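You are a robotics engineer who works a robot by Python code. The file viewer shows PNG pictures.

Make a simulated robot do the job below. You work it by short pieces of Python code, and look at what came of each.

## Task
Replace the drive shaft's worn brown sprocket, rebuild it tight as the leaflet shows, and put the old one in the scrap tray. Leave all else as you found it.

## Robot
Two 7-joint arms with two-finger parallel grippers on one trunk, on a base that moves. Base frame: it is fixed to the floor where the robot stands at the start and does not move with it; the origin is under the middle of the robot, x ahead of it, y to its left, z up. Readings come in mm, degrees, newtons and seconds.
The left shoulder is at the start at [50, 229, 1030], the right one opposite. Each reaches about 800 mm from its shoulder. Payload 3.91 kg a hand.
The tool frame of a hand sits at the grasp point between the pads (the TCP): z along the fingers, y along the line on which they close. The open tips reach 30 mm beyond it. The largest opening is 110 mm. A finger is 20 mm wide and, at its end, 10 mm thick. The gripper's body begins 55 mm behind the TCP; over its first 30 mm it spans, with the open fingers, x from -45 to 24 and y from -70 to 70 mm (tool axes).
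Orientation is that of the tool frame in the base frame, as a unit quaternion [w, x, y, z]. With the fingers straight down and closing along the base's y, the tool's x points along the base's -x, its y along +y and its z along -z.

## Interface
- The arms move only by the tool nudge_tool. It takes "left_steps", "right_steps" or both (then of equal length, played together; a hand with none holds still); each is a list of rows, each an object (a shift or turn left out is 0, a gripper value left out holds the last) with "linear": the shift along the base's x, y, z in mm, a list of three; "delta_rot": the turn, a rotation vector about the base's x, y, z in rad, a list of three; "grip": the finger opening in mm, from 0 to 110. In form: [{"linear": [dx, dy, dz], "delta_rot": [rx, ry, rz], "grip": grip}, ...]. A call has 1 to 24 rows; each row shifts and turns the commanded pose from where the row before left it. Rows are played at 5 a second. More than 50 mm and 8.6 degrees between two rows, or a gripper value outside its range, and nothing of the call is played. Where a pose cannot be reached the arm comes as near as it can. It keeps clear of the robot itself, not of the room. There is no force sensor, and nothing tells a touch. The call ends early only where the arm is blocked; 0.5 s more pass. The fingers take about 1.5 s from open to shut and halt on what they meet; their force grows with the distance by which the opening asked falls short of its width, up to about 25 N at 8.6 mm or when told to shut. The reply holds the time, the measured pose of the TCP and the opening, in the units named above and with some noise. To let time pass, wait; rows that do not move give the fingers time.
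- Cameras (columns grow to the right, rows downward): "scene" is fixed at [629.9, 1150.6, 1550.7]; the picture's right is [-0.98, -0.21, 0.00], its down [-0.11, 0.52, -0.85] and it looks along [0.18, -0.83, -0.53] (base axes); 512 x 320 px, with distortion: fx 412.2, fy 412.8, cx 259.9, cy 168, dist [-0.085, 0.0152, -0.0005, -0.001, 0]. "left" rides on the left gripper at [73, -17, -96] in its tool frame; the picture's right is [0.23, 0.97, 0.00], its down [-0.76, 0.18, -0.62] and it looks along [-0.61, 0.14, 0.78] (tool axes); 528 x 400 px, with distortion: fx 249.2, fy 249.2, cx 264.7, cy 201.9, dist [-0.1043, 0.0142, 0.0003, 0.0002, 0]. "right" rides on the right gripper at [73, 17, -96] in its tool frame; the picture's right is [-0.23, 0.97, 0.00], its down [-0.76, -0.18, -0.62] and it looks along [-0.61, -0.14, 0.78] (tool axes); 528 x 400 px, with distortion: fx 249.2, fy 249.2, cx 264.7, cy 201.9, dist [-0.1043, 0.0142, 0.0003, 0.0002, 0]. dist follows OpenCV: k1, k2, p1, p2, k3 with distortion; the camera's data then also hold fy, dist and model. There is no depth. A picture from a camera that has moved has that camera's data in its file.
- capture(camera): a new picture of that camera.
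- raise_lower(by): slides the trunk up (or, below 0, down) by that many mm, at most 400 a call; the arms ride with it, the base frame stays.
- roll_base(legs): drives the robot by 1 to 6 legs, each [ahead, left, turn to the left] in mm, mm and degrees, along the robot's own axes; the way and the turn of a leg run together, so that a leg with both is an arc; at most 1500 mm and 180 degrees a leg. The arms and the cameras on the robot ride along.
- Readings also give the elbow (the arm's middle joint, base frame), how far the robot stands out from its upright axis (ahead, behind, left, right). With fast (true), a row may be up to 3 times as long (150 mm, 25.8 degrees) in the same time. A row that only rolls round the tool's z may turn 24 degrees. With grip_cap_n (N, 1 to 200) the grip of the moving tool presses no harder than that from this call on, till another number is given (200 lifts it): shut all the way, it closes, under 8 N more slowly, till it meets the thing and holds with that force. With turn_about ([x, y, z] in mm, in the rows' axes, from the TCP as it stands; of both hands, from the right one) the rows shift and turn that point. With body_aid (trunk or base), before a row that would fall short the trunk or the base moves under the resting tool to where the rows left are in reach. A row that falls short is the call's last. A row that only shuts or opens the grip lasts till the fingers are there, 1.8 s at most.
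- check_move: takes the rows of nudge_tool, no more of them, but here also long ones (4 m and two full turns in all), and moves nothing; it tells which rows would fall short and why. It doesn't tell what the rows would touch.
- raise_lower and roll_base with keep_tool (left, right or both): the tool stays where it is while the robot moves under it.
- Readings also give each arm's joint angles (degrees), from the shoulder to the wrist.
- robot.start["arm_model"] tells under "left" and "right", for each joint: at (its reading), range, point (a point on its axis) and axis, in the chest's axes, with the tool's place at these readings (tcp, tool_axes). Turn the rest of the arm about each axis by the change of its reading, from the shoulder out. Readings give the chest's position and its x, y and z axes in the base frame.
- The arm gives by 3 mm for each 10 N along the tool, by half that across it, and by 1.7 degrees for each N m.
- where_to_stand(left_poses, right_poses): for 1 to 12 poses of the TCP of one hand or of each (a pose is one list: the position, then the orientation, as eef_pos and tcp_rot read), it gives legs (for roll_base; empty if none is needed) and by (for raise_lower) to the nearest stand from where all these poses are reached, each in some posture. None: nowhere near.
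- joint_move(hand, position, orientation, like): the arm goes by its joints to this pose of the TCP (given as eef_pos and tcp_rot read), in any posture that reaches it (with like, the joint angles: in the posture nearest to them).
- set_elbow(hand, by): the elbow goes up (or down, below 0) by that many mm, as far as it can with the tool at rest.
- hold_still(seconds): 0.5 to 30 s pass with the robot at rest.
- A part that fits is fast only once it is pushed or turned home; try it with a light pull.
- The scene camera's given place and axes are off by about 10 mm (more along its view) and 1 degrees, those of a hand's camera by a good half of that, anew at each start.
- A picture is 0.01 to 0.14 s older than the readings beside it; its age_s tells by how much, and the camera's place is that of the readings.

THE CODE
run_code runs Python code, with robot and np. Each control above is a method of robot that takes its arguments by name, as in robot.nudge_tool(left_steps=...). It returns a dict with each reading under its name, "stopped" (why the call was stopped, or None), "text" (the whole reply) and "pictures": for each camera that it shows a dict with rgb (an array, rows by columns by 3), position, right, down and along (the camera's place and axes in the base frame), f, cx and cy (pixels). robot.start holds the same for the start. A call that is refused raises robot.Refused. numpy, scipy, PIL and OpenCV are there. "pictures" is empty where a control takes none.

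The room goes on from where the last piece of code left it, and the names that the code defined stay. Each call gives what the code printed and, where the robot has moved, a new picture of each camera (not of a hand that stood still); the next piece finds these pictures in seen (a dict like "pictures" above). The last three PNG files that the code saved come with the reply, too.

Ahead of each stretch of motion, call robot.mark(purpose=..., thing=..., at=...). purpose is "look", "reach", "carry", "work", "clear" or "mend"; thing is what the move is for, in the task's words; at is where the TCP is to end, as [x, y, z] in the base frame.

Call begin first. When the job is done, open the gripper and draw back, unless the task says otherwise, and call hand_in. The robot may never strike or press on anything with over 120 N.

Request:
begin()

```text
The code runs in /workdir/runs/start0.
t: 0.0
left_eef_pos: [479.7, 333.3, 1040.2]
left_tcp_rot: [0.0, 0.001, 1.0, 0.0]
left_finger_gap: 110.2
left_joint angles: [108.7, 52.6, -80.8, 82.5, 98.9, -115.2, 32.8]
left_elbow: [241.8, 459.9, 1097.0]
right_eef_pos: [408.6, -81.5, 1019.4]
right_tcp_rot: [0.0, -0.001, 1.0, 0.001]
right_finger_gap: 109.9
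right_joint angles: [98.1, 24.8, -66.4, 98.9, -77.5, 115.2, -101.6]
right_elbow: [334.0, -344.3, 1079.2]
trunk travel left (down, up): [-250.0, 253.0]
robot x, y, heading: [1.8, 2.1, -0.1]
stands out: [527.0, 295.0, 527.0, 409.0]
chest position: [0.1, -0.9, 1030.2]
chest axes: [[1.0, 0.0, 0.0], [0.0, 1.0, 0.0], [0.0, 0.0, 1.0]]
at 0 s; pictures: scene, right, left
```

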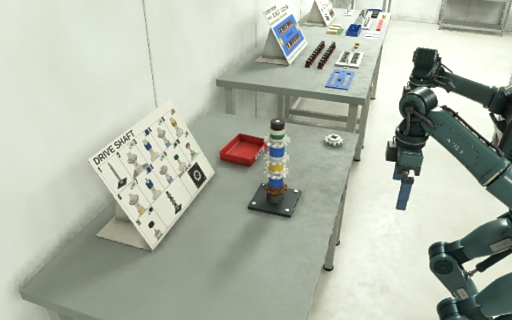

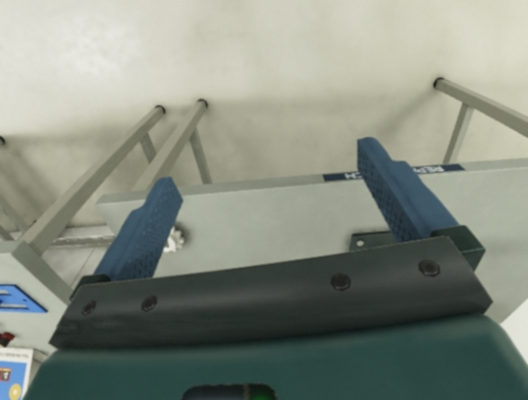

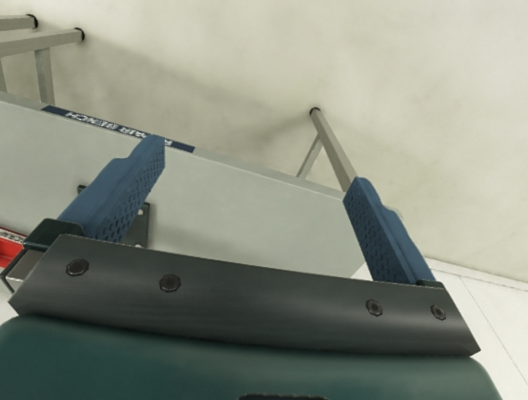

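```python
from PIL import Image
import cv2, json
print(robot.start.keys())
print(json.dumps(robot.start['arm_model'],default=str))
pics=robot.start['pictures']
for k,p in pics.items():
    print(k,{a:b for a,b in p.items() if a!='rgb'})
def crop(p,box,s,name):
    im=Image.fromarray(p['rgb']).crop(box)
    im=im.resize((int(im.width*s),int(im.height*s)),Image.BICUBIC); im.save(name)
crop(pics['scene'],(80,90,230,260),6,'a.png')
crop(pics['scene'],(210,105,360,225),7,'b.png')
```

```text
dict_keys(['stopped', 'text', 't', 'left_eef_pos', 'left_tcp_rot', 'left_finger_gap', 'left_joint angles', 'left_elbow', 'right_eef_pos', 'right_tcp_rot', 'right_finger_gap', 'right_joint angles', 'right_elbow', 'trunk travel left (down, up)', 'robot x, y, heading', 'stands out', 'chest position', 'chest axes', 'pictures', 'arm_model'])
{"left": {"at": [108.7, 52.61, -80.78, 82.5, 98.93, -115.17, 32.84], "range": [[-66.0, 170.0], [-23.0, 147.0], [-147.0, 147.0], [2.0, 144.0], [-164.0, 164.0], [-115.0, 115.0], [-172.0, 172.0]], "point": [[50.0, 164.6, 0.0], [50.0, 229.0, 0.0], [103.5, 302.9, 18.1], [242.1, 463.3, 68.4], [324.8, 433.5, 112.1], [479.9, 333.5, 198.8], [479.9, 333.5, 143.8]], "axis": [[0.0, -1.0, 0.0], [-0.3206, 0.0, 0.9472], [-0.5752, -0.7945, -0.1947], [0.4371, -0.0973, -0.8941], [-0.7606, 0.4905, -0.4253], [-0.542, -0.8404, 0.0001], [0.0001, 0.0001, 1.0]], "slides": [false, false, false, false, false, false, false], "tcp": [479.9, 333.4, 8.8], "tool_axes": [[-1.0, -0.0003, 0.0001], [-0.0003, 1.0, -0.0001], [-0.0001, -0.0001, -1.0]]}, "right": {"at": [98.07, 24.76, -66.4, 98.86, -77.54, 115.16, -101.56], "range": [[-66.0, 170.0], [-23.0, 147.0], [-147.0, 147.0], [2.0, 144.0], [-164.0, 164.0], [-115.0, 115.0], [-172.0, 172.0]], "point": [[50.0, -164.6, 0.0], [50.0, -229.0, 0.0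], [133.6, -268.0, 11.9], [335.2, -342.2, 48.5], [371.4, -262.8, 93.2], [408.4, -81.9, 180.0], [408.4, -81.9, 125.0]], "axis": [[0.0, -1.0, 0.0], [0.1403, 0.0, -0.9901], [0.8991, -0.4189, 0.1274], [-0.2946, -0.3635, 0.8838], [0.1815, 0.8867, 0.4252], [-0.9797, 0.2005, 0.0], [0.0, 0.0, -1.0]], "slides": [false, false, false, false, false, false, false], "tcp": [408.4, -81.9, -10.0], "tool_axes": [[-1.0, 0.0, 0.0], [0.0, 1.0, 0.0], [0.0, 0.0, -1.0]]}}
scene {'position': array([ 629.9, 1150.6, 1550.7]), 'right': array([-0.9776, -0.2105,  0.    ]), 'down': array([-0.111 ,  0.5156, -0.8496]), 'along': array([ 0.1788, -0.8306, -0.5274]), 'f': 412.2, 'cx': 259.9, 'cy': 168.0, 'fy': 412.8, 'dist': array([-0.085 ,  0.0152, -0.0005, -0.001 ,  0.    ]), 'model': 'radial', 'age_s': 0.045}
right {'position': array([ 335.7,  -65.9, 1115.2]), 'right': array([0.2274, 0.9737, 0.001 ]), 'down': array([ 0.7629, -0.1789,  0.6213]), 'along': array([ 0.6052, -0.1405, -0.7836]), 'f': 249.2, 'cx': 264.7, 'cy': 201.9, 'fy': 249.2, 'dist': array([-0.1043,  0.0142,  0.0003,  0.0002,  0.    ]), 'model': 'radial', 'age_s': 0.029}
left {'position': array([ 406.4,  316.4, 1134.8]), 'right': array([-2.283e-01,  9.736e-01,  5.000e-04]), 'down': array([0.7611, 0.1781, 0.6237]), 'along': array([ 0.6072,  0.1428, -0.7816]), 'f': 249.2, 'cx': 264.7, 'cy': 201.9, 'fy': 249.2, 'dist': array([-0.1043,  0.0142,  0.0003,  0.0002,  0.    ]), 'model': 'radial', 'age_s': 0.053}
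at 0 s; pictures: a.png, b.png
```

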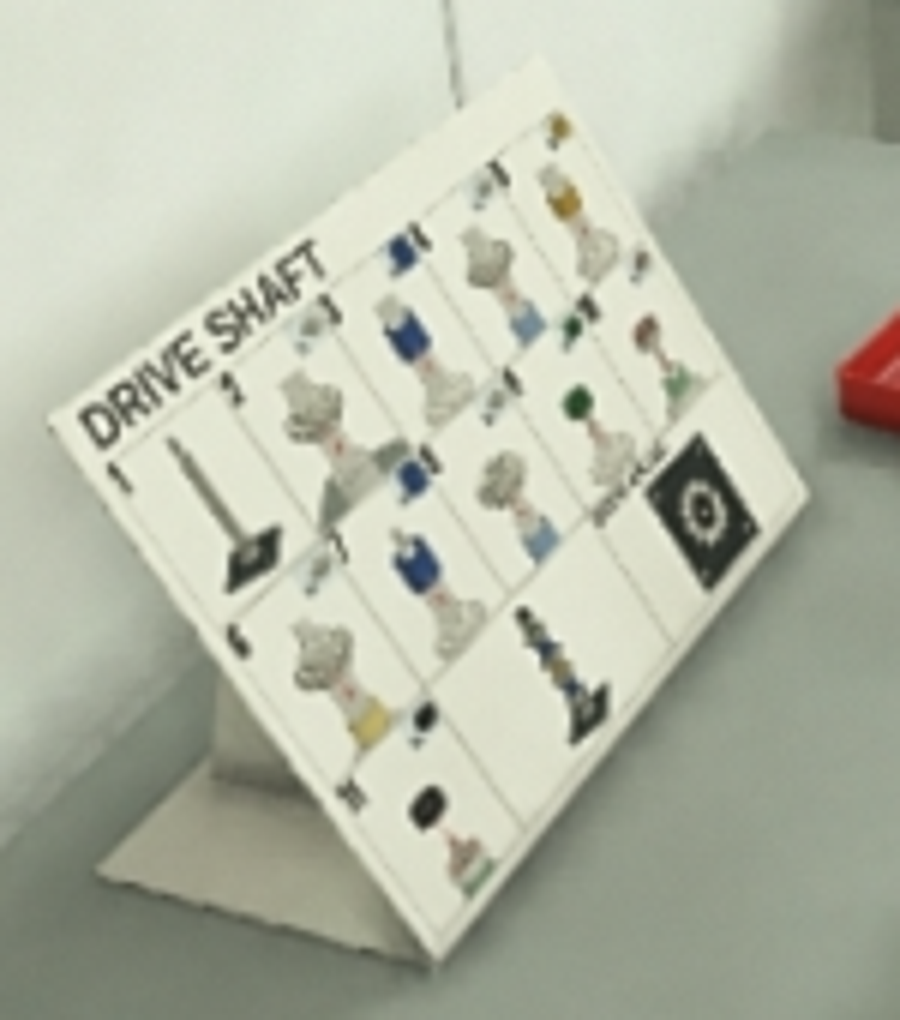

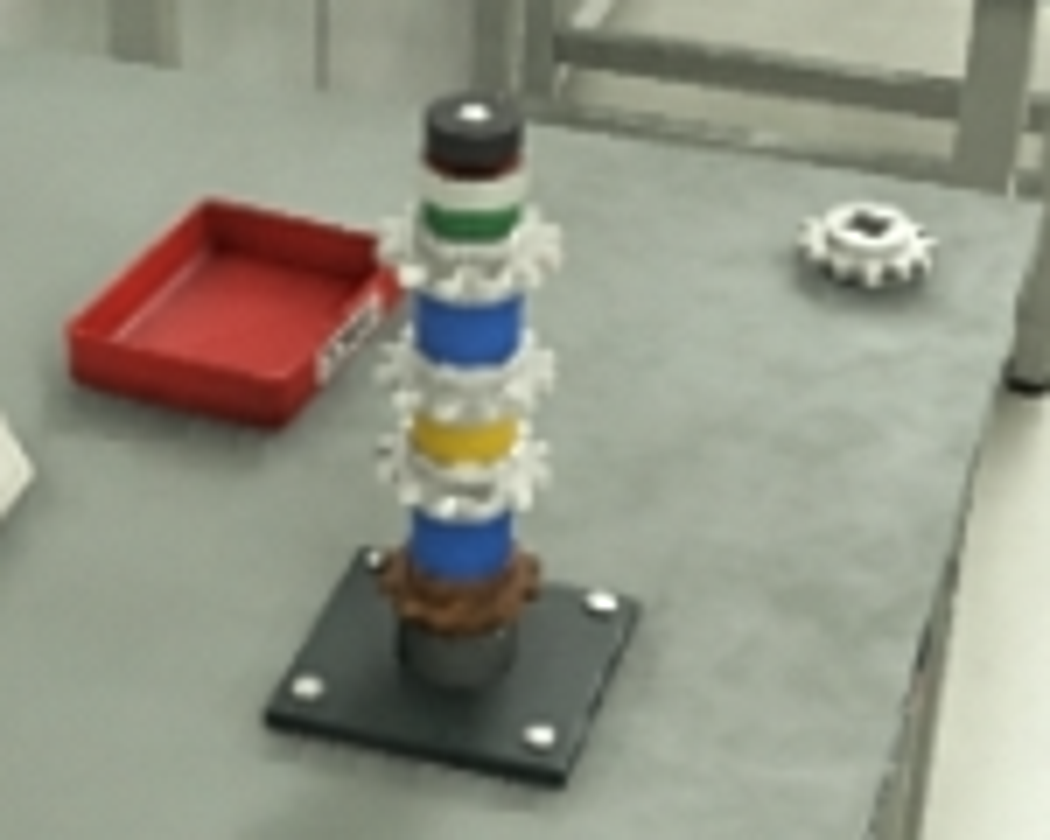

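```python
from scipy.spatial.transform import Rotation as R
def K(p): return np.array([[p['f'],0,p['cx']],[0,p['fy'],p['cy']],[0,0,1.]])
def Rc(p): return np.array([p['right'],p['down'],p['along']]).T
def ray(p,u,v):
    n=cv2.undistortPoints(np.array([[[u,v]]],float),K(p),np.array(p['dist']))[0,0]
    d=Rc(p)@np.array([n[0],n[1],1.]); return np.array(p['position'],float),d/np.linalg.norm(d)
def onz(p,u,v,z):
    o,d=ray(p,u,v); return o+d*(z-o[2])/d[2]
def proj(p,X):
    X=np.atleast_2d(np.array(X,float)); c=(X-p['position'])@Rc(p)
    uv,_=cv2.projectPoints(c,np.zeros(3),np.zeros(3),K(p),np.array(p['dist'])); return uv[:,0,:]
def tri(*obs):
    A=np.zeros((3,3));b=np.zeros(3);rs=[]
    for p,u,v in obs:
        o,d=ray(p,u,v);M=np.eye(3)-np.outer(d,d);A+=M;b+=M@o;rs.append((o,M))
    X=np.linalg.solve(A,b); return X,[round(float(np.linalg.norm(M@(X-o))),1) for o,M in rs]
def avg(cam,n=8):
    ps=[robot.capture(camera=cam)['pictures'][cam] for i in range(n)]
    p=dict(ps[-1]); p['rgb']=np.mean([q['rgb'].astype(float) for q in ps],0).round().astype(np.uint8)
    for k in ('position','right','down','along'): p[k]=np.mean([q[k] for q in ps],0)
    return p
def crop(p,box,s,name,grid=10):
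    from PIL import ImageDraw
    im=Image.fromarray(p['rgb']).crop(box)
    im=im.resize((int(im.width*s),int(im.height*s)),Image.BICUBIC)
    if grid:
        d=ImageDraw.Draw(im)
        for u in range((box[0]//grid+1)*grid,box[2],grid):
            x=(u+.5-box[0])*s; d.line([x,0,x,6],fill=(255,0,255)); d.text((x-8,7),str(u),fill=(255,0,255))
        for v in range((box[1]//grid+1)*grid,box[3],grid):
            y=(v+.5-box[1])*s; d.line([0,y,6,y],fill=(255,0,255)); d.text((8,y-5),str(v),fill=(255,0,255))
    im.save(name)
np.set_printoptions(precision=1,suppress=True)
S0=avg('scene');R0=avg('right');L0=avg('left')
crop(S0,(235,110,315,225),9,'a.png')
crop(R0,(80,140,480,290),3,'b.png',20)
crop(L0,(0,80,420,300),3,'c.png',20)
```

```text
at 0 s; pictures: a.png, b.png, c.png
```

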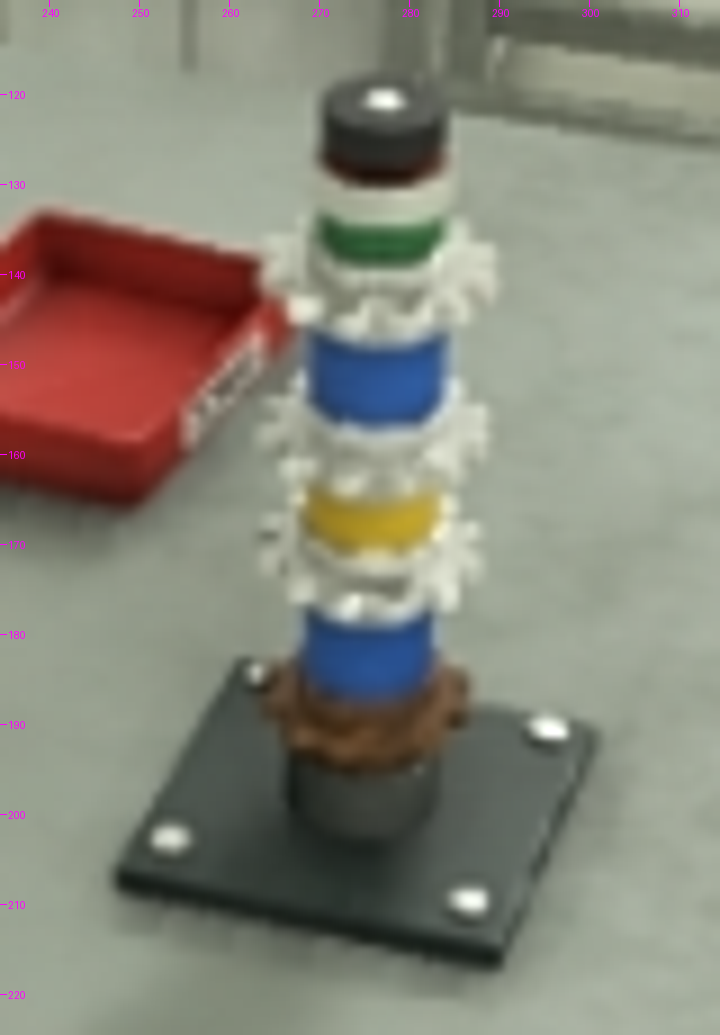

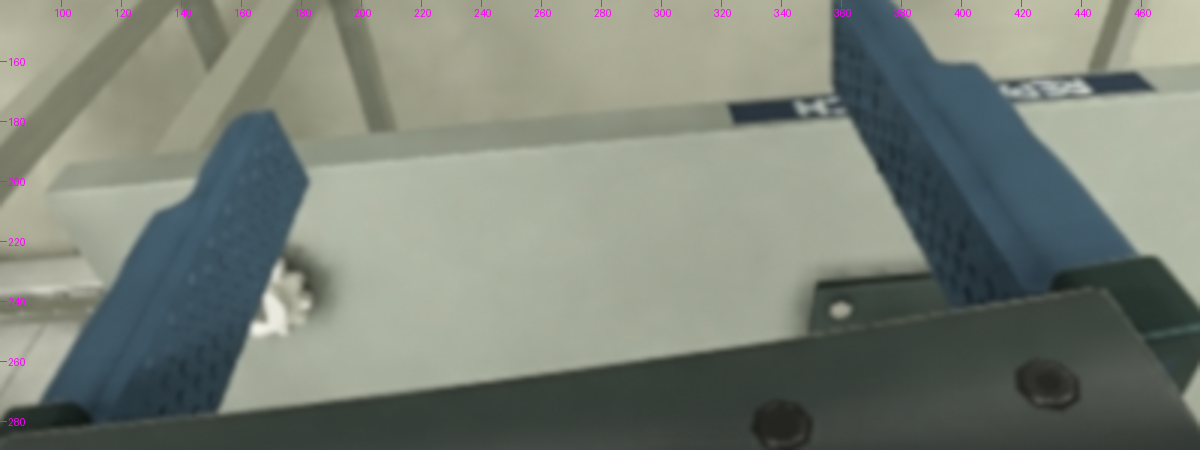

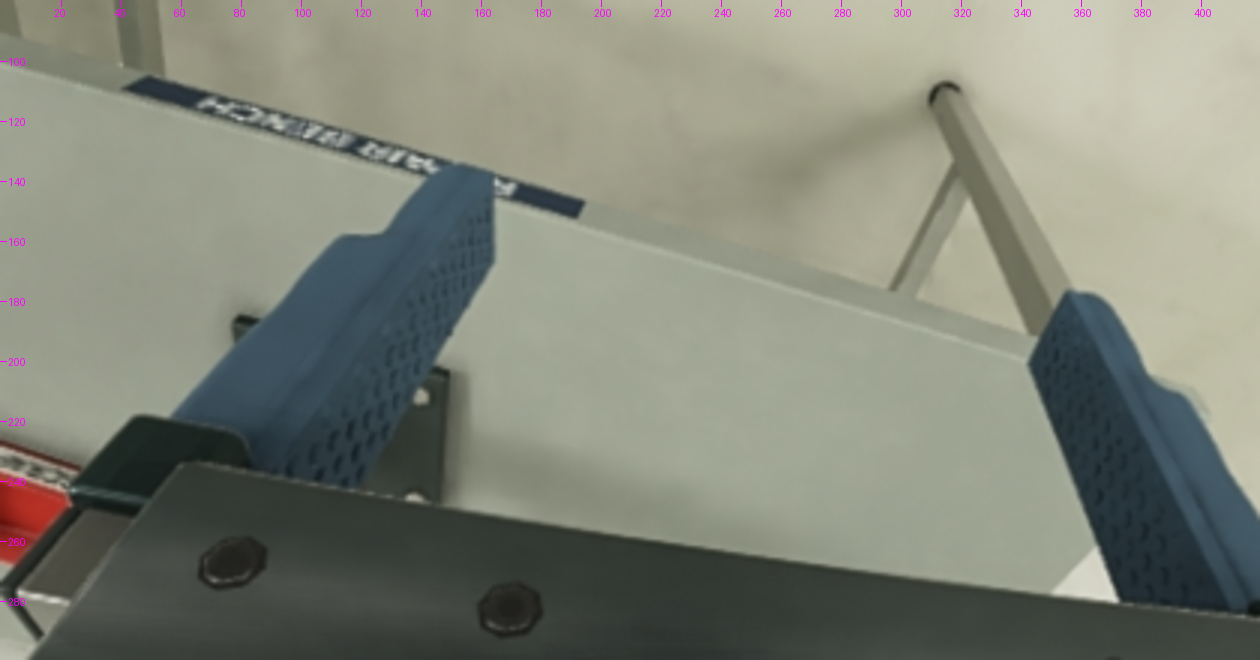

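```python
print('boltNR',tri((S0,295.3,190.5),(R0,359.5,243)))
print('boltNL',tri((S0,286.5,209.5),(L0,140,211.7)))
print('boltFL',tri((S0,253.4,202.5),(L0,138,246)))
print('corner',tri((S0,358.5,134),(R0,95.5,203)))
print('label',tri((R0,323,181),(L0,40.5,109.5)))
print('label2',tri((R0,464,170),(L0,192,152)))
print('plate corner',tri((R0,352,234),(L0,77,186),(S0,301,191)))
print('sprk',tri((R0,167,241),(S0,334,138.5)))
crop(S0,(0,90,380,320),3,'a.png',20)
```

```text
boltNR (array([750.1,  38.3, 772.8]), [0.1, 0.1])
boltNL (array([761.8, 151.5, 778.2]), [0.4, 0.4])
boltFL (array([869. , 137.2, 777.6]), [0.3, 0.3])
corner (array([ 545.9, -458.4,  752.1]), [3.0, 3.0])
label (array([598.5, -20.4, 748.1]), [1.5, 1.5])
label2 (array([628.7, 239. , 748.2]), [0.8, 0.8])
plate corner (array([733. ,  25.7, 764.7]), [3.4, 3.7, 0.6])
sprk (array([ 646.4, -338.4,  782.5]), [1.2, 1.2])
at 0 s; pictures: a.png
```

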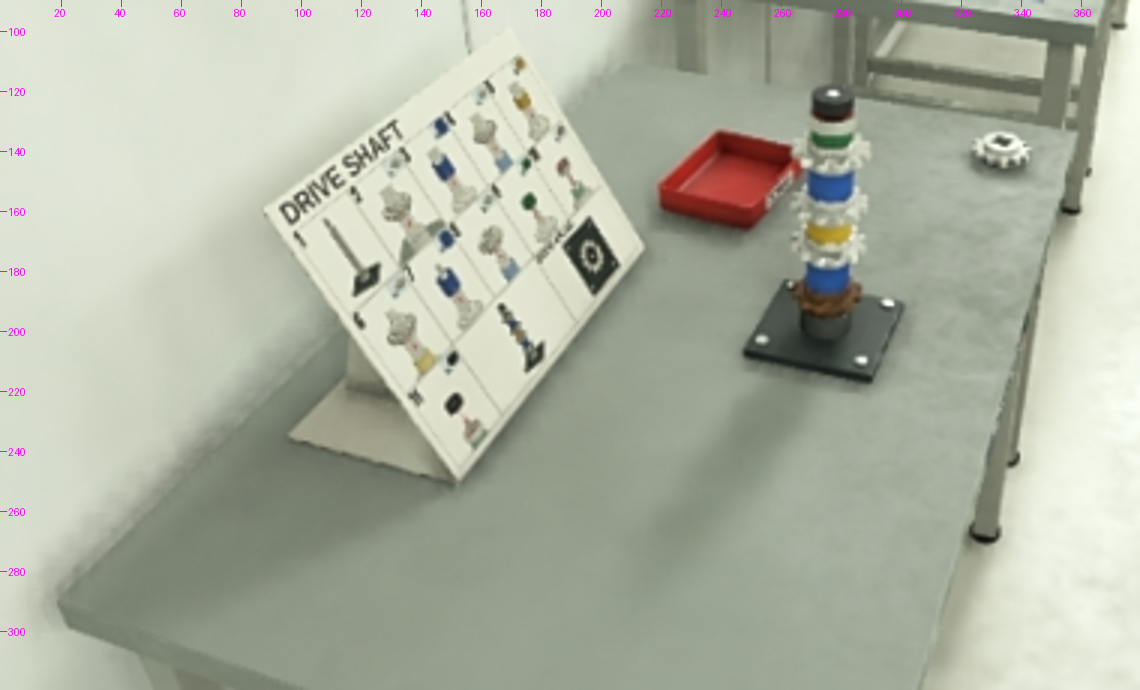

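```python
for n,u,v,z in [('bNR',295.3,190.5,775),('bNL',286.5,209.5,775),('bFL',253.4,202.5,775),('bFR',263,184,775),
 ('leaf bl',152,251,760),('leaf br',214,172,760),('leaf foot',96,236,760),('tray',219.5,159,760),('tray',249,166,760),('tray top',239,133,790),('tray top',267,139,790),('tray top',219.5,152,790),('tray top',251,158,790),
 ('table',19,290,760),('table',358,134,760),('table',207,111,760),('table',309,319,760),('new',333,137,785)]:
    print(n,onz(S0,u,v,z))
c=np.mean([onz(S0,u,v,775) for u,v in [(295.3,190.5),(286.5,209.5),(253.4,202.5),(263,184)]],0);print(c)
for z in range(770,1100,20): print(z,proj(S0,[c[0],c[1],z])[0])
```

```text
bNR [749.8  41.2 775. ]
bNL [762.1 147.9 775. ]
bFL [869.6 134.2 775. ]
bFR [861.3  26.2 775. ]
leaf bl [1098.1  393.1  760. ]
leaf br [1053.1  -33.5  760. ]
leaf foot [1284.9  371.9  760. ]
tray [1060.4 -125.4  760. ]
tray [939.9 -99.8 760. ]
tray top [1027.2 -292.3  790. ]
tray top [ 906.  -265.2  790. ]
tray top [1059.1 -126.3  790. ]
tray top [ 934. -108.  790.]
table [1369.   603.4  760. ]
table [ 550.2 -447.4  760. ]
table [1247.2 -537.5  760. ]
table [648.2 526.5 760. ]
new [ 651.6 -348.   785. ]
[810.7  87.4 775. ]
770 [274.5 197.5]
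790 [274.6 192.5]
810 [274.7 187.3]
830 [274.9 182. ]
850 [275.  176.7]
870 [275.1 171.3]
890 [275.2 165.7]
910 [275.4 160.1]
930 [275.5 154.4]
950 [275.6 148.6]
970 [275.8 142.7]
990 [275.9 136.7]
1010 [276.  130.6]
1030 [276.2 124.4]
1050 [276.3 118.1]
1070 [276.5 111.6]
1090 [276.6 105.1]
at 0 s; pictures: none, as the robot has not moved
```

```python
from scipy.optimize import least_squares
AM=robot.start['arm_model']
def fk(h,q,allp=False):
    m=AM[h];Rm=np.eye(3);t=np.zeros(3);pts=[]
    for i in range(7):
        p=np.array(m['point'][i]);a=np.array(m['axis'][i]);a=a/np.linalg.norm(a)
        pts.append(Rm@p+t)
        Ri=R.from_rotvec(a*np.radians(q[i]-m['at'][i])).as_matrix()
        t=Rm@(p-Ri@p)+t;Rm=Rm@Ri
    P=Rm@np.array(m['tcp'])+t;O=Rm@np.array(m['tool_axes']).T
    return (P,O,pts) if allp else (P,O)
def ori(psi,th):
    ps,t=np.radians([psi,th])
    z=np.array([np.cos(t)*np.cos(ps),np.cos(t)*np.sin(ps),-np.sin(t)])
    x=np.array([np.sin(t)*np.cos(ps),np.sin(t)*np.sin(ps),np.cos(t)])
    return np.array([x,np.cross(z,x),z]).T
def quat(O):
    q=R.from_matrix(O).as_quat(); return [float(q[3]),float(q[0]),float(q[1]),float(q[2])]
def mat(q): return R.from_quat([q[1],q[2],q[3],q[0]]).as_matrix()
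def ik(h,P,O,q0,chest=(0,0,1030),yaw=0,w=0.02):
    Rz=R.from_euler('z',yaw,degrees=True).as_matrix()
    Pl=Rz.T@(np.array(P)-np.array(chest));Ol=Rz.T@O
    rg=np.array(AM[h]['range']);q0=np.clip(np.array(q0,float),rg[:,0]+.5,rg[:,1]-.5)
    def f(q):
        p,o=fk(h,q);return np.r_[p-Pl,300*R.from_matrix(o@Ol.T).as_rotvec(),w*(q-q0)]
    s=least_squares(f,q0,bounds=(rg[:,0],rg[:,1]))
    return s.x,np.linalg.norm(s.fun[:6]),np.min(np.minimum(s.x-rg[:,0],rg[:,1]-s.x))
rng=np.random.default_rng(0)
for h,P,psi,th in [('right',[810,87,1030],25,28),('left',[900,260,1000],-15,0)]:
    print(h)
    for k in range(8):
        rg=np.array(AM[h]['range']);q0=rng.uniform(rg[:,0],rg[:,1]) if k else AM[h]['at']
        q,e,m=ik(h,P,ori(psi,th),q0,chest=(220,0,1030));print(q,round(e,1),round(m),fk(h,q,True)[2][3])
```

```text
right
[  67.1   -4.7  -43.1   87.8 -162.3   81.3   30.8] 0.0 2 [ 339.3 -190.1 -106.2]
[ 122.6    7.1 -114.8   87.7 -120.9   41.9   82.4] 0.1 30 [ 315.5 -249.2  160. ]
[ 108.5  -23.   147.     2.  -137.4  -56.6 -172. ] 163.3 0 [ 330. -118.   76.]
[ 108.5  -23.   147.     2.  -137.4  -56.6 -172. ] 163.3 0 [ 330. -118.   76.]
[-56.3 147.   55.5  95.7 134.5  -5.7 172. ] 178.8 0 [ 280.1 -384.   139.7]
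[  68.8   -2.9  -45.6   87.8 -160.2   80.5   33.2] 0.0 4 [ 343.1 -198.8  -98.5]
[ -66.   147.    77.6  108.3 -128.8   42.4   72.4] 110.1 0 [ 299.1 -381.4  106. ]
[  57.9  -17.5  -27.9   87.8    3.2  -84.3 -165.2] 0.0 6 [ 307.5 -127.  -140.8]
left
[ 42.9  -2.3  16.9  91.4  32.1 -53.7 145.1] 0.0 21 [ 275.1  222.2 -213.9]
[ -29.7  147.    18.3  115.4 -164.    44.9 -172. ] 336.3 0 [196.9 392.6 219.4]
[ -29.7  147.    18.3  115.4 -164.    44.9 -172. ] 336.3 0 [196.9 392.6 219.4]
[ 118.7  -21.3  138.6   91.4  164.    68.3 -126.6] 0.0 0 [314.8 128.7 127.7]
[-51.8 147.   20.8  91.4 -36.2 -39.7 -10.5] 0.0 0 [269.  391.9 148.4]
[  60.8   49.7  -53.2   91.4 -163.8   22.7   53. ] 0.0 0 [241.4 455.1 -93.4]
[  57.4   47.9  -47.8   91.4 -160.    23.6   45.9] 0.0 4 [ 241.6  449.  -106.6]
[170.   44.9 147.  129.9 113.7  59.1 172. ] 260.1 0 [103.3 455.7 205.6]
at 0 s; pictures: none, as the robot has not moved
```

```python
bl=onz(S0,152,250.5,761);br=onz(S0,214,172.5,761)
ex=(br-bl)/np.linalg.norm(br-bl);nn=np.array([-ex[1],ex[0],0]);print(ex,nn)
def f(x):
    up=nn*x[0]+np.array([0,0,x[1]]);return np.r_[proj(S0,bl+up)[0]-[88,160],proj(S0,br+up)[0]-[170,99]]
s=least_squares(f,[100,250]);print(s.x,s.fun);up=nn*s.x[0]+np.array([0,0,s.x[1]])
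LEAF=dict(bl=bl,br=br,up=up)
def rect(p,o,a,b,W,H,name=None):
    uu,vv=np.meshgrid(np.linspace(0,1,W),np.linspace(0,1,H))
    X=o+uu.reshape(-1,1)*a+vv.reshape(-1,1)*b
    c=(X-p['position'])@Rc(p);x=c[:,0]/c[:,2];y=c[:,1]/c[:,2];r2=x*x+y*y;k1,k2,p1,p2,_=p['dist']
    g=1+k1*r2+k2*r2*r2
    u=p['f']*(x*g+2*p1*x*y+p2*(r2+2*x*x))+p['cx'];v=p['fy']*(y*g+p1*(r2+2*y*y)+2*p2*x*y)+p['cy']
    im=cv2.remap(p['rgb'],u.reshape(H,W).astype(np.float32),v.reshape(H,W).astype(np.float32),cv2.INTER_CUBIC)
    if name: Image.fromarray(im).save(name)
    return im
S0=avg('scene',30)
rect(S0,bl+up,br-bl,-up,1200,int(1200*np.linalg.norm(up)/np.linalg.norm(br-bl)),'a.png');
```

```text
[-0.1 -1.   0. ] [ 1.  -0.1  0. ]
[144.6 262.9] [ 0.   0.2 -0.1 -0.3]
at 0 s; pictures: a.png
```

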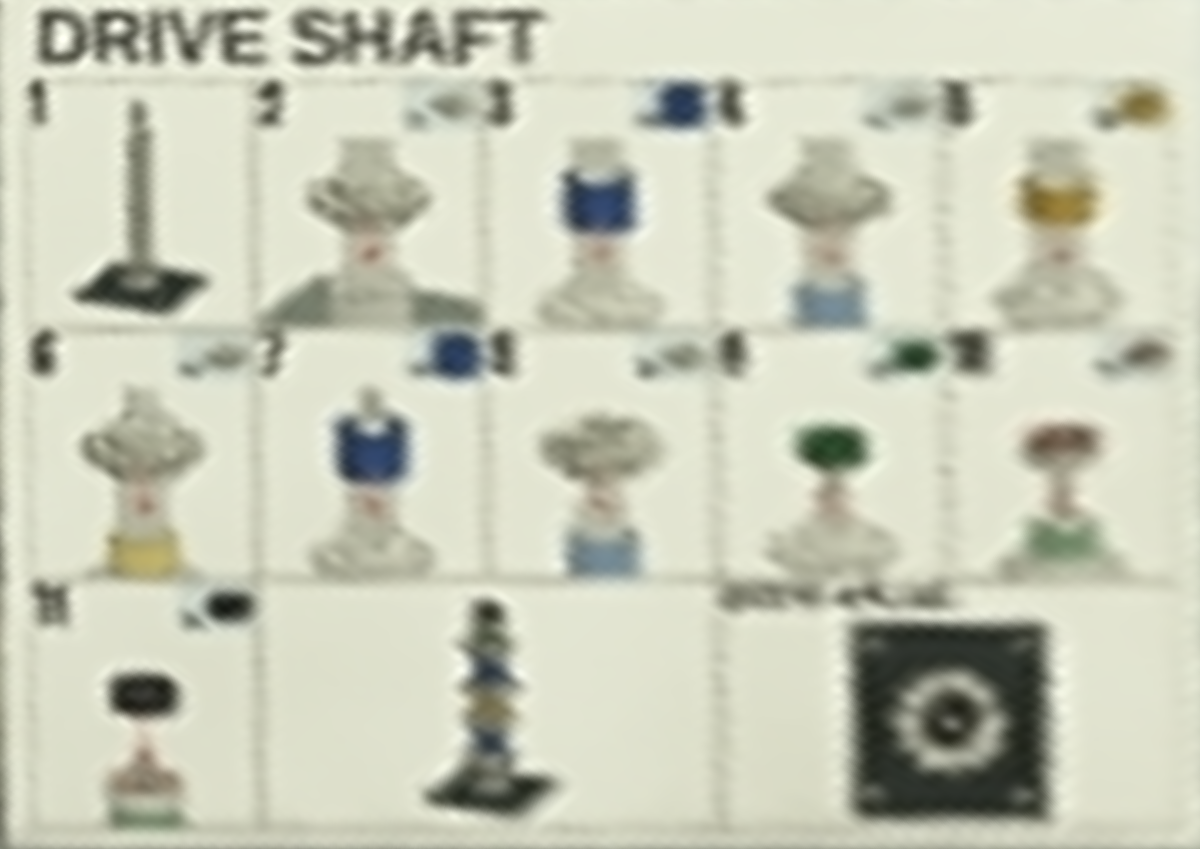

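```python
def ikm(h,P,O,q0,chest,w=0.05):
    # ik that also keeps off the joint limits
    Pl=np.array(P)-np.array(chest);rg=np.array(AM[h]['range']);mid=rg.mean(1);half=(rg[:,1]-rg[:,0])/2
    q0=np.clip(np.array(q0,float),rg[:,0]+.5,rg[:,1]-.5)
    def f(q):
        p,o=fk(h,q);return np.r_[p-Pl,300*R.from_matrix(o@O.T).as_rotvec(),0.003*(q-q0),1.0*((q-mid)/half)**4]
    s=least_squares(f,q0,bounds=(rg[:,0],rg[:,1]))
    return s.x,round(np.linalg.norm(s.fun[:6]),1),round(np.min(np.minimum(s.x-rg[:,0],rg[:,1]-s.x))),fk(h,s.x,True)[2][3]+chest
ch=np.array([230,70,1030])
q=[100,10,-80,90,-130,60,60]
for P,psi in [([690,30,1070],20),([800,83,1030],20),([800,83,1090],20),([800,83,810],20),([800,83,810],0),([800,83,1090],0),([800,83,1090],40),([850,-50,790],0),([850,-250,790],0),([660,-50,790],0),([660,-250,790],0),([660,-50,790],20),([660,-250,790],20),([640,-345,790],0),([640,-345,790],-25),([640,-345,790],20),([960,-190,830],0),([960,-190,830],20)]:
    print(P,psi,*ikm('right',P,ori(psi,26),q,ch))
print()
for q in ([60,30,-30,80,50,-40,150],[60,30,-30,80,-130,40,-30]):
  for P,psi,th in [([900,280,1000],-15,0),([950,240,1010],-10,0),([780,280,1030],-80,0),([740,260,1030],-65,0),([740,260,1050],-65,10)]:
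    print(P,psi,*ikm('left',P,ori(psi,th),q,ch))
```

```text
[690, 30, 1070] 20 [ 116.6   36.8  -90.3  127.1 -126.3   72.1   81.4] 0.0 17 [ 512.9 -328.5 1146.3]
[800, 83, 1030] 20 [ 108.9   23.5  -96.8  102.7 -134.4   60.    77.4] 0.0 30 [ 557.2 -264.5 1122.3]
[800, 83, 1090] 20 [ 114.3   22.8  -93.1   98.5 -124.9   61.2   70.4] 0.0 39 [ 548.  -260.8 1149.6]
[800, 83, 810] 20 [ 110.1    2.5 -140.7   98.7 -164.    49.3  133. ] 8.1 0 [ 576.6 -160.  1122.3]
[800, 83, 810] 0 [  95.5    5.3 -121.9   93.7 -155.2   73.2  117.5] 0.0 9 [ 589.8 -171.  1049.4]
[800, 83, 1090] 0 [ 122.2   12.  -101.7   93.1 -123.2   75.5   88.8] 0.0 35 [ 542.2 -204.3 1190.3]
[800, 83, 1090] 40 [ 104.3   29.3  -82.3   96.7 -112.2   48.5   40.4] 0.0 47 [ 550.6 -293.6 1101.6]
[850, -50, 790] 0 [ 101.2   19.3 -136.1   94.7 -164.    56.4  125.4] 0.0 0 [ 574.4 -248.2 1073.6]
[850, -250, 790] 0 [  23.7   36.2  -19.4   95.9 -163.    46.2   26.9] 0.0 1 [ 399.6 -336.8  805.1]
[660, -50, 790] 0 [ 108.9   11.3 -147.   132.2 -164.    88.4  148.1] 3.3 0 [ 575.1 -209.3 1113.1]
[660, -250, 790] 0 [ -12.6    6.8   18.   133.7 -157.7   59.7   -9.3] 0.0 6 [ 231.4 -202.1  726.2]
[660, -50, 790] 20 [ -13.1  -23.     1.6  133.8 -164.    64.7  -39.2] 12.4 0 [234.8 -38.4 747.3]
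[660, -250, 790] 20 [ 118.8   98.2 -147.   127.6 -164.    14.9   58.8] 21.3 0 [ 258.5 -467.4  999. ]
[640, -345, 790] 0 [ 124.3  115.4 -147.   127.3 -164.    25.3   54.3] 11.0 0 [ 187.5 -443.6  946.6]
[640, -345, 790] -25 [ 126.6   98.3 -147.   133.1 -164.    60.7   84.4] 59.5 0 [ 262.7 -467.3  996.2]
[640, -345, 790] 20 [  46.7  101.2  -85.6  117.1 -100.3  -11.4   -1.3] 0.0 27 [ 251.6 -467.  1058.8]
[960, -190, 830] 0 [  75.4   37.6  -86.9   69.7 -156.5   35.    67.9] 0.0 8 [ 529.7 -332.4  965.9]
[960, -190, 830] 20 [  72.9   40.4  -81.5   63.4 -108.5   18.     8.9] 0.0 55 [ 518.6 -345.1  959.5]

[900, 280, 1000] -15 [ 40.2  -6.6  11.7  95.9  24.8 -52.1 150.9] 0.0 16 [494.1 267.5 807.2]
[950, 240, 1010] -10 [ 47.6 -12.    9.4  82.8  10.9 -42.2 156.8] 0.0 11 [517.7 237.7 839.6]
[780, 280, 1030] -80 [ 49.1  33.3  -9.9  79.  118.8 -79.7 125. ] 0.0 35 [490.  466.4 873.9]
[740, 260, 1030] -65 [ 36.1  46.4 -12.8 105.2 115.1 -51.6 137.2] 0.0 35 [423.6 520.2 865.9]
[740, 260, 1050] -65 [ 53.8  58.5 -32.  104.3 120.4 -49.5 142.4] 0.0 30 [427.9 557.9 942.8]
[900, 280, 1000] -15 [  39.3   12.3   -6.2   95.8 -154.1   43.6   -5.3] 0.0 10 [487.6 362.9 808. ]
[950, 240, 1010] -10 [  47.    -5.6    3.8   82.1 -164.    40.7  -18.9] 11.4 0 [519.3 269.9 834.2]
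[780, 280, 1030] -80 [ 52.4  42.2 -23.5  79.  -48.5  71.9 -60.6] 0.0 43 [477.4 501.2 901.1]
[740, 260, 1030] -65 [ 34.8  41.3  -7.8 105.2 -70.3  56.6 -40.3] 0.0 39 [430.2 501.3 848.4]
[740, 260, 1050] -65 [ 46.8  49.7 -18.4 104.3 -70.2  58.6 -32.4] 0.0 40 [442.4 531.5 903.3]
at 0 s; pictures: none, as the robot has not moved
```

```python
def fkf(h,q):
    m=AMn[h];Rm=np.eye(3);t=np.zeros(3);A=[];Pp=[]
    for i in range(7):
        p=m['p'][i];a=m['a'][i];Pp.append(Rm@p+t);A.append(Rm@a)
        an=np.radians(q[i]-m['at'][i]);Kx=m['K'][i];Ri=np.eye(3)+np.sin(an)*Kx+(1-np.cos(an))*Kx@Kx
        t=Rm@(p-Ri@p)+t;Rm=Rm@Ri
    return Rm@m['tcp']+t,Rm@m['O'],np.array(Pp),np.array(A)
AMn={}
for h in AM:
    a=np.array(AM[h]['axis']);a/=np.linalg.norm(a,axis=1)[:,None]
    AMn[h]=dict(p=np.array(AM[h]['point']),a=a,at=np.array(AM[h]['at']),tcp=np.array(AM[h]['tcp']),O=np.array(AM[h]['tool_axes']).T,K=[np.array([[0,-v[2],v[1]],[v[2],0,-v[0]],[-v[1],v[0],0]]) for v in a],rg=np.array(AM[h]['range']))
def ikq(h,P,O,q0,chest,n=60):
    rg=AMn[h]['rg'];q=np.array(q0,float);Pl=np.array(P)-chest
    for it in range(n):
        p,o,Pp,A=fkf(h,q);e=np.r_[Pl-p,300*cv2.Rodrigues(O@o.T)[0][:,0]]
        J=np.vstack([np.cross(A,p-Pp).T,300*A.T])*np.pi/180
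        Ji=J.T@np.linalg.inv(J@J.T+0.05*np.eye(6))
        g=(np.exp(-(q-rg[:,0])/15)-np.exp(-(rg[:,1]-q)/15))*(12 if it<n-8 else 0)
        dq=Ji@e+(np.eye(7)-Ji@J)@g;dq*=min(1,12/max(1e-6,abs(dq).max()))
        q=np.clip(q+dq,rg[:,0],rg[:,1])
    return q,round(np.linalg.norm(e),1),round(np.min(np.minimum(q-rg[:,0],rg[:,1]-q))),Pp[3]+chest
pts=[[800,83,1090],[800,83,810],[850,-60,790],[830,-250,790],[680,-60,790],[640,-345,790],[960,-190,830]]
for ch in ([230,0,930],[230,100,930],[230,200,930],[230,100,1030],[230,200,1030]):
    print(ch)
    for P in pts:
        s=''
        for psi in (-20,0,20,40,60):
            q,e,m,el=ikq('right',P,ori(psi,26),[80,40,-70,90,-120,40,30],np.array(ch))
            s+=f' | {psi}: '+(f'm{m:2d} j6 {q[5]:3.0f} ez {el[2]:4.0f}' if e<3 else '   ----           ')
        print('  ',P,s)
```

```text
[230, 0, 930]
   [800, 83, 1090]  | -20: m 7 j6  91 ez 1110 | 0: m20 j6  80 ez 1112 | 20: m30 j6  68 ez 1085 | 40: m36 j6  58 ez 1050 | 60: m37 j6  54 ez 1028
   [800, 83, 810]  | -20: m 9 j6  91 ez  982 | 0: m20 j6  76 ez  997 | 20: m13 j6  59 ez  977 | 40: m17 j6  46 ez  872 | 60: m45 j6  31 ez  874
   [850, -60, 790]  | -20: m24 j6  81 ez  989 | 0: m13 j6  65 ez  980 | 20: m 9 j6  51 ez  873 | 40: m37 j6  34 ez  852 | 60: m59 j6  35 ez  852
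   [830, -250, 790]  | -20: m10 j6  74 ez  968 | 0: m 5 j6  57 ez  872 | 20: m28 j6  36 ez  856 | 40: m49 j6  28 ez  875 | 60: m64 j6  51 ez  852
   [680, -60, 790]  | -20: m17 j6  98 ez 1055 | 0: m13 j6  89 ez 1029 | 20:    ----            | 40: m11 j6  55 ez  788 | 60: m20 j6  31 ez  857
   [640, -345, 790]  | -20:    ----            | 0:    ----            | 20: m 9 j6  16 ez  942 | 40: m21 j6  22 ez  950 | 60: m35 j6  45 ez  949
   [960, -190, 830]  | -20: m23 j6  61 ez  976 | 0: m19 j6  46 ez  936 | 20: m42 j6  33 ez  893 | 40: m56 j6  39 ez  880 | 60: m22 j6  65 ez  900
[230, 100, 930]
   [800, 83, 1090]  | -20: m25 j6  90 ez 1135 | 0: m35 j6  80 ez 1106 | 20: m46 j6  69 ez 1060 | 40: m51 j6  60 ez 1026 | 60: m51 j6  59 ez 1009
   [800, 83, 810]  | -20: m26 j6  89 ez 1013 | 0: m17 j6  74 ez 1006 | 20: m 8 j6  59 ez  922 | 40: m25 j6  44 ez  848 | 60: m49 j6  32 ez  868
   [850, -60, 790]  | -20: m17 j6  77 ez  988 | 0: m 6 j6  61 ez  935 | 20: m17 j6  45 ez  840 | 40: m50 j6  28 ez  868 | 60: m64 j6  44 ez  848
   [830, -250, 790]  | -20: m 5 j6  65 ez  916 | 0: m14 j6  45 ez  863 | 20: m47 j6  24 ez  889 | 40: m61 j6  37 ez  873 | 60: m50 j6  65 ez  860
   [680, -60, 790]  | -20: m10 j6  99 ez 1033 | 0: m 0 j6  85 ez  959 | 20: m 4 j6  63 ez  806 | 40: m11 j6  34 ez  864 | 60: m22 j6  27 ez  886
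   [640, -345, 790]  | -20:    ----            | 0: m14 j6  26 ez  915 | 20: m25 j6  16 ez  950 | 40: m39 j6  39 ez  954 | 60: m50 j6  63 ez  949
   [960, -190, 830]  | -20: m20 j6  54 ez  963 | 0: m24 j6  40 ez  907 | 20: m63 j6  31 ez  890 | 40: m45 j6  48 ez  880 | 60:    ----           
[230, 200, 930]
   [800, 83, 1090]  | -20: m26 j6  89 ez 1125 | 0: m35 j6  80 ez 1076 | 20: m46 j6  69 ez 1029 | 40: m54 j6  61 ez 1004 | 60: m50 j6  65 ez  994
   [800, 83, 810]  | -20: m23 j6  86 ez 1014 | 0: m10 j6  71 ez  972 | 20: m11 j6  56 ez  855 | 40: m36 j6  35 ez  863 | 60: m48 j6  36 ez  864
   [850, -60, 790]  | -20: m10 j6  70 ez  964 | 0: m 7 j6  54 ez  871 | 20: m32 j6  34 ez  861 | 40: m55 j6  30 ez  870 | 60: m61 j6  54 ez  851
   [830, -250, 790]  | -20: m 8 j6  52 ez  887 | 0: m32 j6  29 ez  890 | 20: m61 j6  26 ez  893 | 40: m63 j6  52 ez  871 | 60: m31 j6  83 ez  878
   [680, -60, 790]  | -20: m 3 j6  93 ez  959 | 0:    ----            | 20: m 7 j6  35 ez  909 | 40: m17 j6  17 ez  923 | 60: m30 j6  35 ez  909
   [640, -345, 790]  | -20: m13 j6  35 ez  909 | 0: m32 j6  -3 ez 1014 | 20: m38 j6  32 ez  941 | 40: m46 j6  57 ez  951 | 60: m32 j6  83 ez  924
   [960, -190, 830]  | -20: m20 j6  46 ez  938 | 0: m39 j6  33 ez  897 | 20: m51 j6  36 ez  886 | 40: m 6 j6  66 ez  921 | 60:    ----           
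[230, 100, 1030]
   [800, 83, 1090]  | -20: m26 j6  89 ez 1204 | 0: m37 j6  78 ez 1169 | 20: m36 j6  66 ez 1111 | 40: m45 j6  53 ez 1070 | 60: m55 j6  49 ez 1054
   [800, 83, 810]  | -20: m21 j6  87 ez 1046 | 0: m 8 j6  72 ez 1062 | 20:    ----            | 40: m15 j6  40 ez  847 | 60: m54 j6  21 ez  930
   [850, -60, 790]  | -20: m 9 j6  74 ez 1043 | 0:    ----            | 20: m 7 j6  42 ez  825 | 40: m56 j6  16 ez  933 | 60: m65 j6  39 ez  902
   [830, -250, 790]  | -20:    ----            | 0: m 5 j6  43 ez  828 | 20: m45 j6  13 ez  950 | 40: m67 j6  33 ez  928 | 60: m53 j6  62 ez  919
   [680, -60, 790]  | -20: m 8 j6 100 ez 1062 | 0:    ----            | 20:    ----            | 40: m18 j6  33 ez  852 | 60: m29 j6  16 ez  954
   [640, -345, 790]  | -20:    ----            | 0:    ----            | 20: m32 j6 -14 ez 1065 | 40: m45 j6  35 ez 1042 | 60: m56 j6  59 ez 1020
   [960, -190, 830]  | -20: m11 j6  48 ez 1029 | 0: m10 j6  34 ez  945 | 20: m59 j6  19 ez  952 | 40: m38 j6  44 ez  936 | 60:    ----           
[230, 200, 1030]
   [800, 83, 1090]  | -20: m27 j6  88 ez 1191 | 0: m34 j6  77 ez 1131 | 20: m36 j6  64 ez 1075 | 40: m42 j6  52 ez 1052 | 60: m54 j6  54 ez 1040
   [800, 83, 810]  | -20: m14 j6  84 ez 1061 | 0:    ----            | 20:    ----            | 40: m31 j6  29 ez  893 | 60: m53 j6  29 ez  921
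   [850, -60, 790]  | -20: m 1 j6  66 ez 1040 | 0:    ----            | 20: m24 j6  29 ez  879 | 40: m62 j6  22 ez  928 | 60: m61 j6  52 ez  908
   [830, -250, 790]  | -20:    ----            | 0: m22 j6  25 ez  902 | 20: m68 j6  19 ez  950 | 40: m54 j6  50 ez  928 | 60: m 6 j6  88 ez  951
   [680, -60, 790]  | -20:    ----            | 0:    ----            | 20: m15 j6  44 ez  797 | 40: m24 j6   4 ez  993 | 60: m37 j6  30 ez  970
   [640, -345, 790]  | -20: m 0 j6  33 ez  903 | 0: m20 j6   1 ez 1003 | 20: m31 j6  27 ez 1026 | 40: m53 j6  54 ez 1032 | 60: m34 j6  81 ez  986
   [960, -190, 830]  | -20: m 9 j6  39 ez 1007 | 0: m29 j6  24 ez  948 | 20: m45 j6  29 ez  941 | 40:    ----            | 60:    ----
at 0 s; pictures: none, as the robot has not moved
```

```python
def campose(h,P,O):
    p0=robot.start['pictures'][h];P0=np.array(robot.start[h+'_eef_pos']);O0=mat(robot.start[h+'_tcp_rot'])
    p=dict(p0);T=O@O0.T;p['position']=np.array(P)+T@(p0['position']-P0)
    for k in('right','down','along'):p[k]=T@p0[k]
    return p
def preview(h,P,psi,th,name):
    p=campose(h,P,ori(psi,th));im=np.ascontiguousarray(robot.start['pictures'][h]['rgb']).copy()
    o=bl+up;a=br-bl;b=-up
    def line(A,B,c):
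        X=np.linspace(A,B,20);X=X[((X-p['position'])@p['along'])>0.55*np.linalg.norm(X-p['position'],axis=1)]
        if len(X)>1: cv2.polylines(im,[proj(p,X).round().astype(np.int32)],False,c,1)
    for t in (.09,.385,.68,.98): line(o+b*t,o+b*t+a,(255,0,0))
    for t in (.02,.21,.4,.59,.78,.98): line(o+a*t,o+a*t+b,(255,0,0))
    line(np.array([810,87,770]),np.array([810,87,1040]),(0,0,255))
    return im
ims=[preview('left',[930,290,1000],-20,5,0),preview('left',[990,230,960],-15,8,0),preview('left',[980,270,970],-25,10,0),preview('right',[718,-5,1075],45,26,0)]
Image.fromarray(np.vstack([np.hstack(ims[:2]),np.hstack(ims[2:])])).save('a.png')
ch=np.array([220,150,950])
for q in ([60,30,-30,80,50,-40,150],[60,30,-30,80,-130,40,-30]):
  for P,psi,th in [([930,290,1000],-20,5),([990,230,960],-15,8),([980,270,970],-25,10),([740,260,1030],-65,0),([700,240,1030],-50,0)]:
    print(P,psi,*ikq('left',P,ori(psi,th),q,ch))
print(*ikq('right',[718,-5,1075],ori(45,26),[80,40,-70,90,-120,40,30],ch))
```

```text
[930, 290, 1000] -20 [ 58.2 -10.5   8.1  81.8  16.2 -59.1 157.4] 0.0 13 [539.8 325.3 805.7]
[990, 230, 960] -15 [ 64.6 -18.5  11.5  59.8   0.7 -43.  161. ] 0.0 5 [545.1 284.7 841. ]
[980, 270, 970] -25 [ 65.3  -6.4   4.7  61.9  24.5 -52.9 153.5] 0.0 17 [558.3 345.9 839.2]
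[740, 260, 1030] -65 [ 60.9  45.5 -34.4 105.5 107.1 -40.9 155.8] 0.0 16 [475.  592.1 854.7]
[700, 240, 1030] -50 [ 44.1  -6.5   5.  124.8  48.4 -88.6 166.2] 0.0 6 [498.8 345.9 742.6]
[930, 290, 1000] -20 [  70.7   27.5  -44.9   81.8 -147.3   40.7   27. ] 0.0 17 [540.2 509.7 870.1]
[990, 230, 960] -15 [  85.5   17.7  -73.1   59.8 -155.5   31.7   53.1] 0.0 8 [570.7 454.8 932.3]
[980, 270, 970] -25 [  77.    21.2  -51.    61.9 -128.8   33.2    9.4] 0.0 35 [560.  476.4 896.1]
[740, 260, 1030] -65 [ 55.6  38.5 -24.5 105.5 -80.8  48.9 -21.6] 0.0 39 [484.7 565.4 824.9]
[700, 240, 1030] -50 [  51.8   38.3  -24.3  124.8 -118.1   49.4   14.3] 0.0 19 [476.5 564.6 810.8]
[ 99.7  56.6 -61.2 108.1 -85.   60.1  13.1] 0.0 36 [ 451.  -328.2  990.8]
at 0 s; pictures: a.png
```

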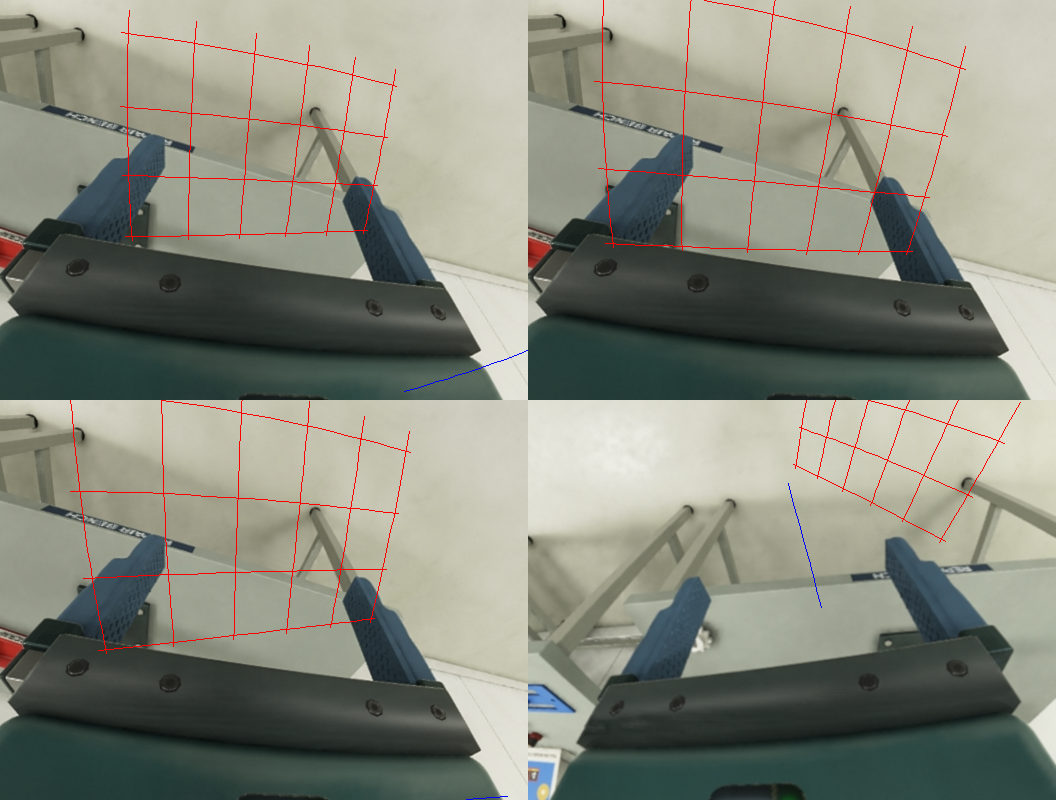

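```python
def ony(p,u,v,y):
    o,d=ray(p,u,v); return o+d*(y-o[1])/d[1]
crop(S0,(370,30,512,320),4,'a.png',20)
for y in(0,100): print(ony(S0,429,255,y),ony(S0,437,310,y))
def sweep(h,q0,q1,ch):
    for t in np.linspace(0,1,9):
        p,o,Pp,A=fkf(h,np.array(q0)*(1-t)+np.array(q1)*t);print(round(t,2),p+ch,'wrist',Pp[5]+ch,'elbow',Pp[3]+ch,'z',o[:,2])
ch=np.array([220,150,950])
qL,*_=ikq('left',[975,260,975],ori(-25,12),[60,30,-30,80,50,-40,150],ch);print(qL,_)
sweep('left',AM['left']['at'],qL,ch)
qR,*_=ikq('right',[718,-5,1075],ori(45,26),[80,40,-70,90,-120,40,30],ch)
sweep('right',AM['right']['at'],qR,np.array([0,0,950]))
```

```text
[267.9   0.  539.4] [176.    0.  265.7]
[299.4 100.  627.3] [215.5 100.  377.3]
[ 66.1  -8.2   5.3  62.6  21.  -56.  155.3] [np.float64(0.0), 15, array([558.9, 336.9, 844. ])]
0.0 [699.9 483.4 958.8] wrist [ 699.9  483.5 1148.8] elbow [ 462.1  613.3 1018.4] z [-0. -0. -1.]
0.12 [753.7 430.9 979.7] wrist [ 709.6  441.7 1164.2] elbow [ 494.5  585.  1010.4] z [ 0.2 -0.1 -1. ]
0.25 [ 798.5  377.  1003.7] wrist [ 717.5  408.  1172.7] elbow [522.6 553.7 996.1] z [ 0.4 -0.2 -0.9]
0.38 [ 835.   328.6 1028.3] wrist [ 726.1  383.4 1174. ] elbow [545.4 520.2 976.4] z [ 0.6 -0.3 -0.8]
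0.5 [ 866.   291.5 1049.1] wrist [ 737.5  367.5 1166.6] elbow [562.  484.9 952.7] z [ 0.7 -0.4 -0.6]
0.62 [ 894.8  268.5 1060.1] wrist [ 752.7  358.4 1148.7] elbow [571.8 448.5 926.1] z [ 0.7 -0.5 -0.5]
0.75 [ 923.5  258.9 1054.8] wrist [ 771.1  353.1 1118.1] elbow [574.5 411.4 898.2] z [ 0.8 -0.5 -0.3]
0.88 [ 951.5  258.3 1027.4] wrist [ 790.3  347.7 1073.4] elbow [570.2 374.1 870.3] z [ 0.8 -0.5 -0.2]
1.0 [975. 260. 975.] wrist [ 806.5  338.5 1014.5] elbow [558.9 336.9 844. ] z [ 0.9 -0.4 -0.2]
0.0 [408.4 -81.9 940. ] wrist [ 408.4  -81.9 1130. ] elbow [ 335.2 -342.2  998.5] z [ 0.  0. -1.]
0.12 [421.9 -83.7 946.6] wrist [ 410.3 -107.5 1134.8] elbow [ 326.5 -362.1  998.5] z [ 0.1  0.1 -1. ]
0.25 [435.9 -87.  956.6] wrist [ 410.5 -133.  1139.2] elbow [ 316.4 -381.3  998.2] z [ 0.1  0.2 -1. ]
0.38 [449.9 -92.4 969.8] wrist [ 409.  -158.1 1143.3] elbow [ 305.1 -399.8  997.7] z [ 0.2  0.3 -0.9]
0.5 [ 463.2 -100.   986.1] wrist [ 405.7 -182.9 1147.1] elbow [ 292.5 -417.5  996.9] z [ 0.3  0.4 -0.8]
0.62 [ 475.3 -110.  1005.1] wrist [ 400.9 -207.2 1150.5] elbow [ 278.7 -434.2  995.8] z [ 0.4  0.5 -0.8]
0.75 [ 485.6 -122.6 1026.6] wrist [ 394.5 -230.8 1153.5] elbow [ 263.8 -450.   994.4] z [ 0.5  0.6 -0.7]
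0.88 [ 493.3 -137.7 1050. ] wrist [ 386.6 -253.7 1156.1] elbow [ 247.9 -464.6  992.8] z [ 0.6  0.6 -0.6]
1.0 [ 498. -155. 1075.] wrist [ 377.2 -275.8 1158.3] elbow [ 231.  -478.2  990.8] z [ 0.6  0.6 -0.4]
at 0 s; pictures: a.png
```

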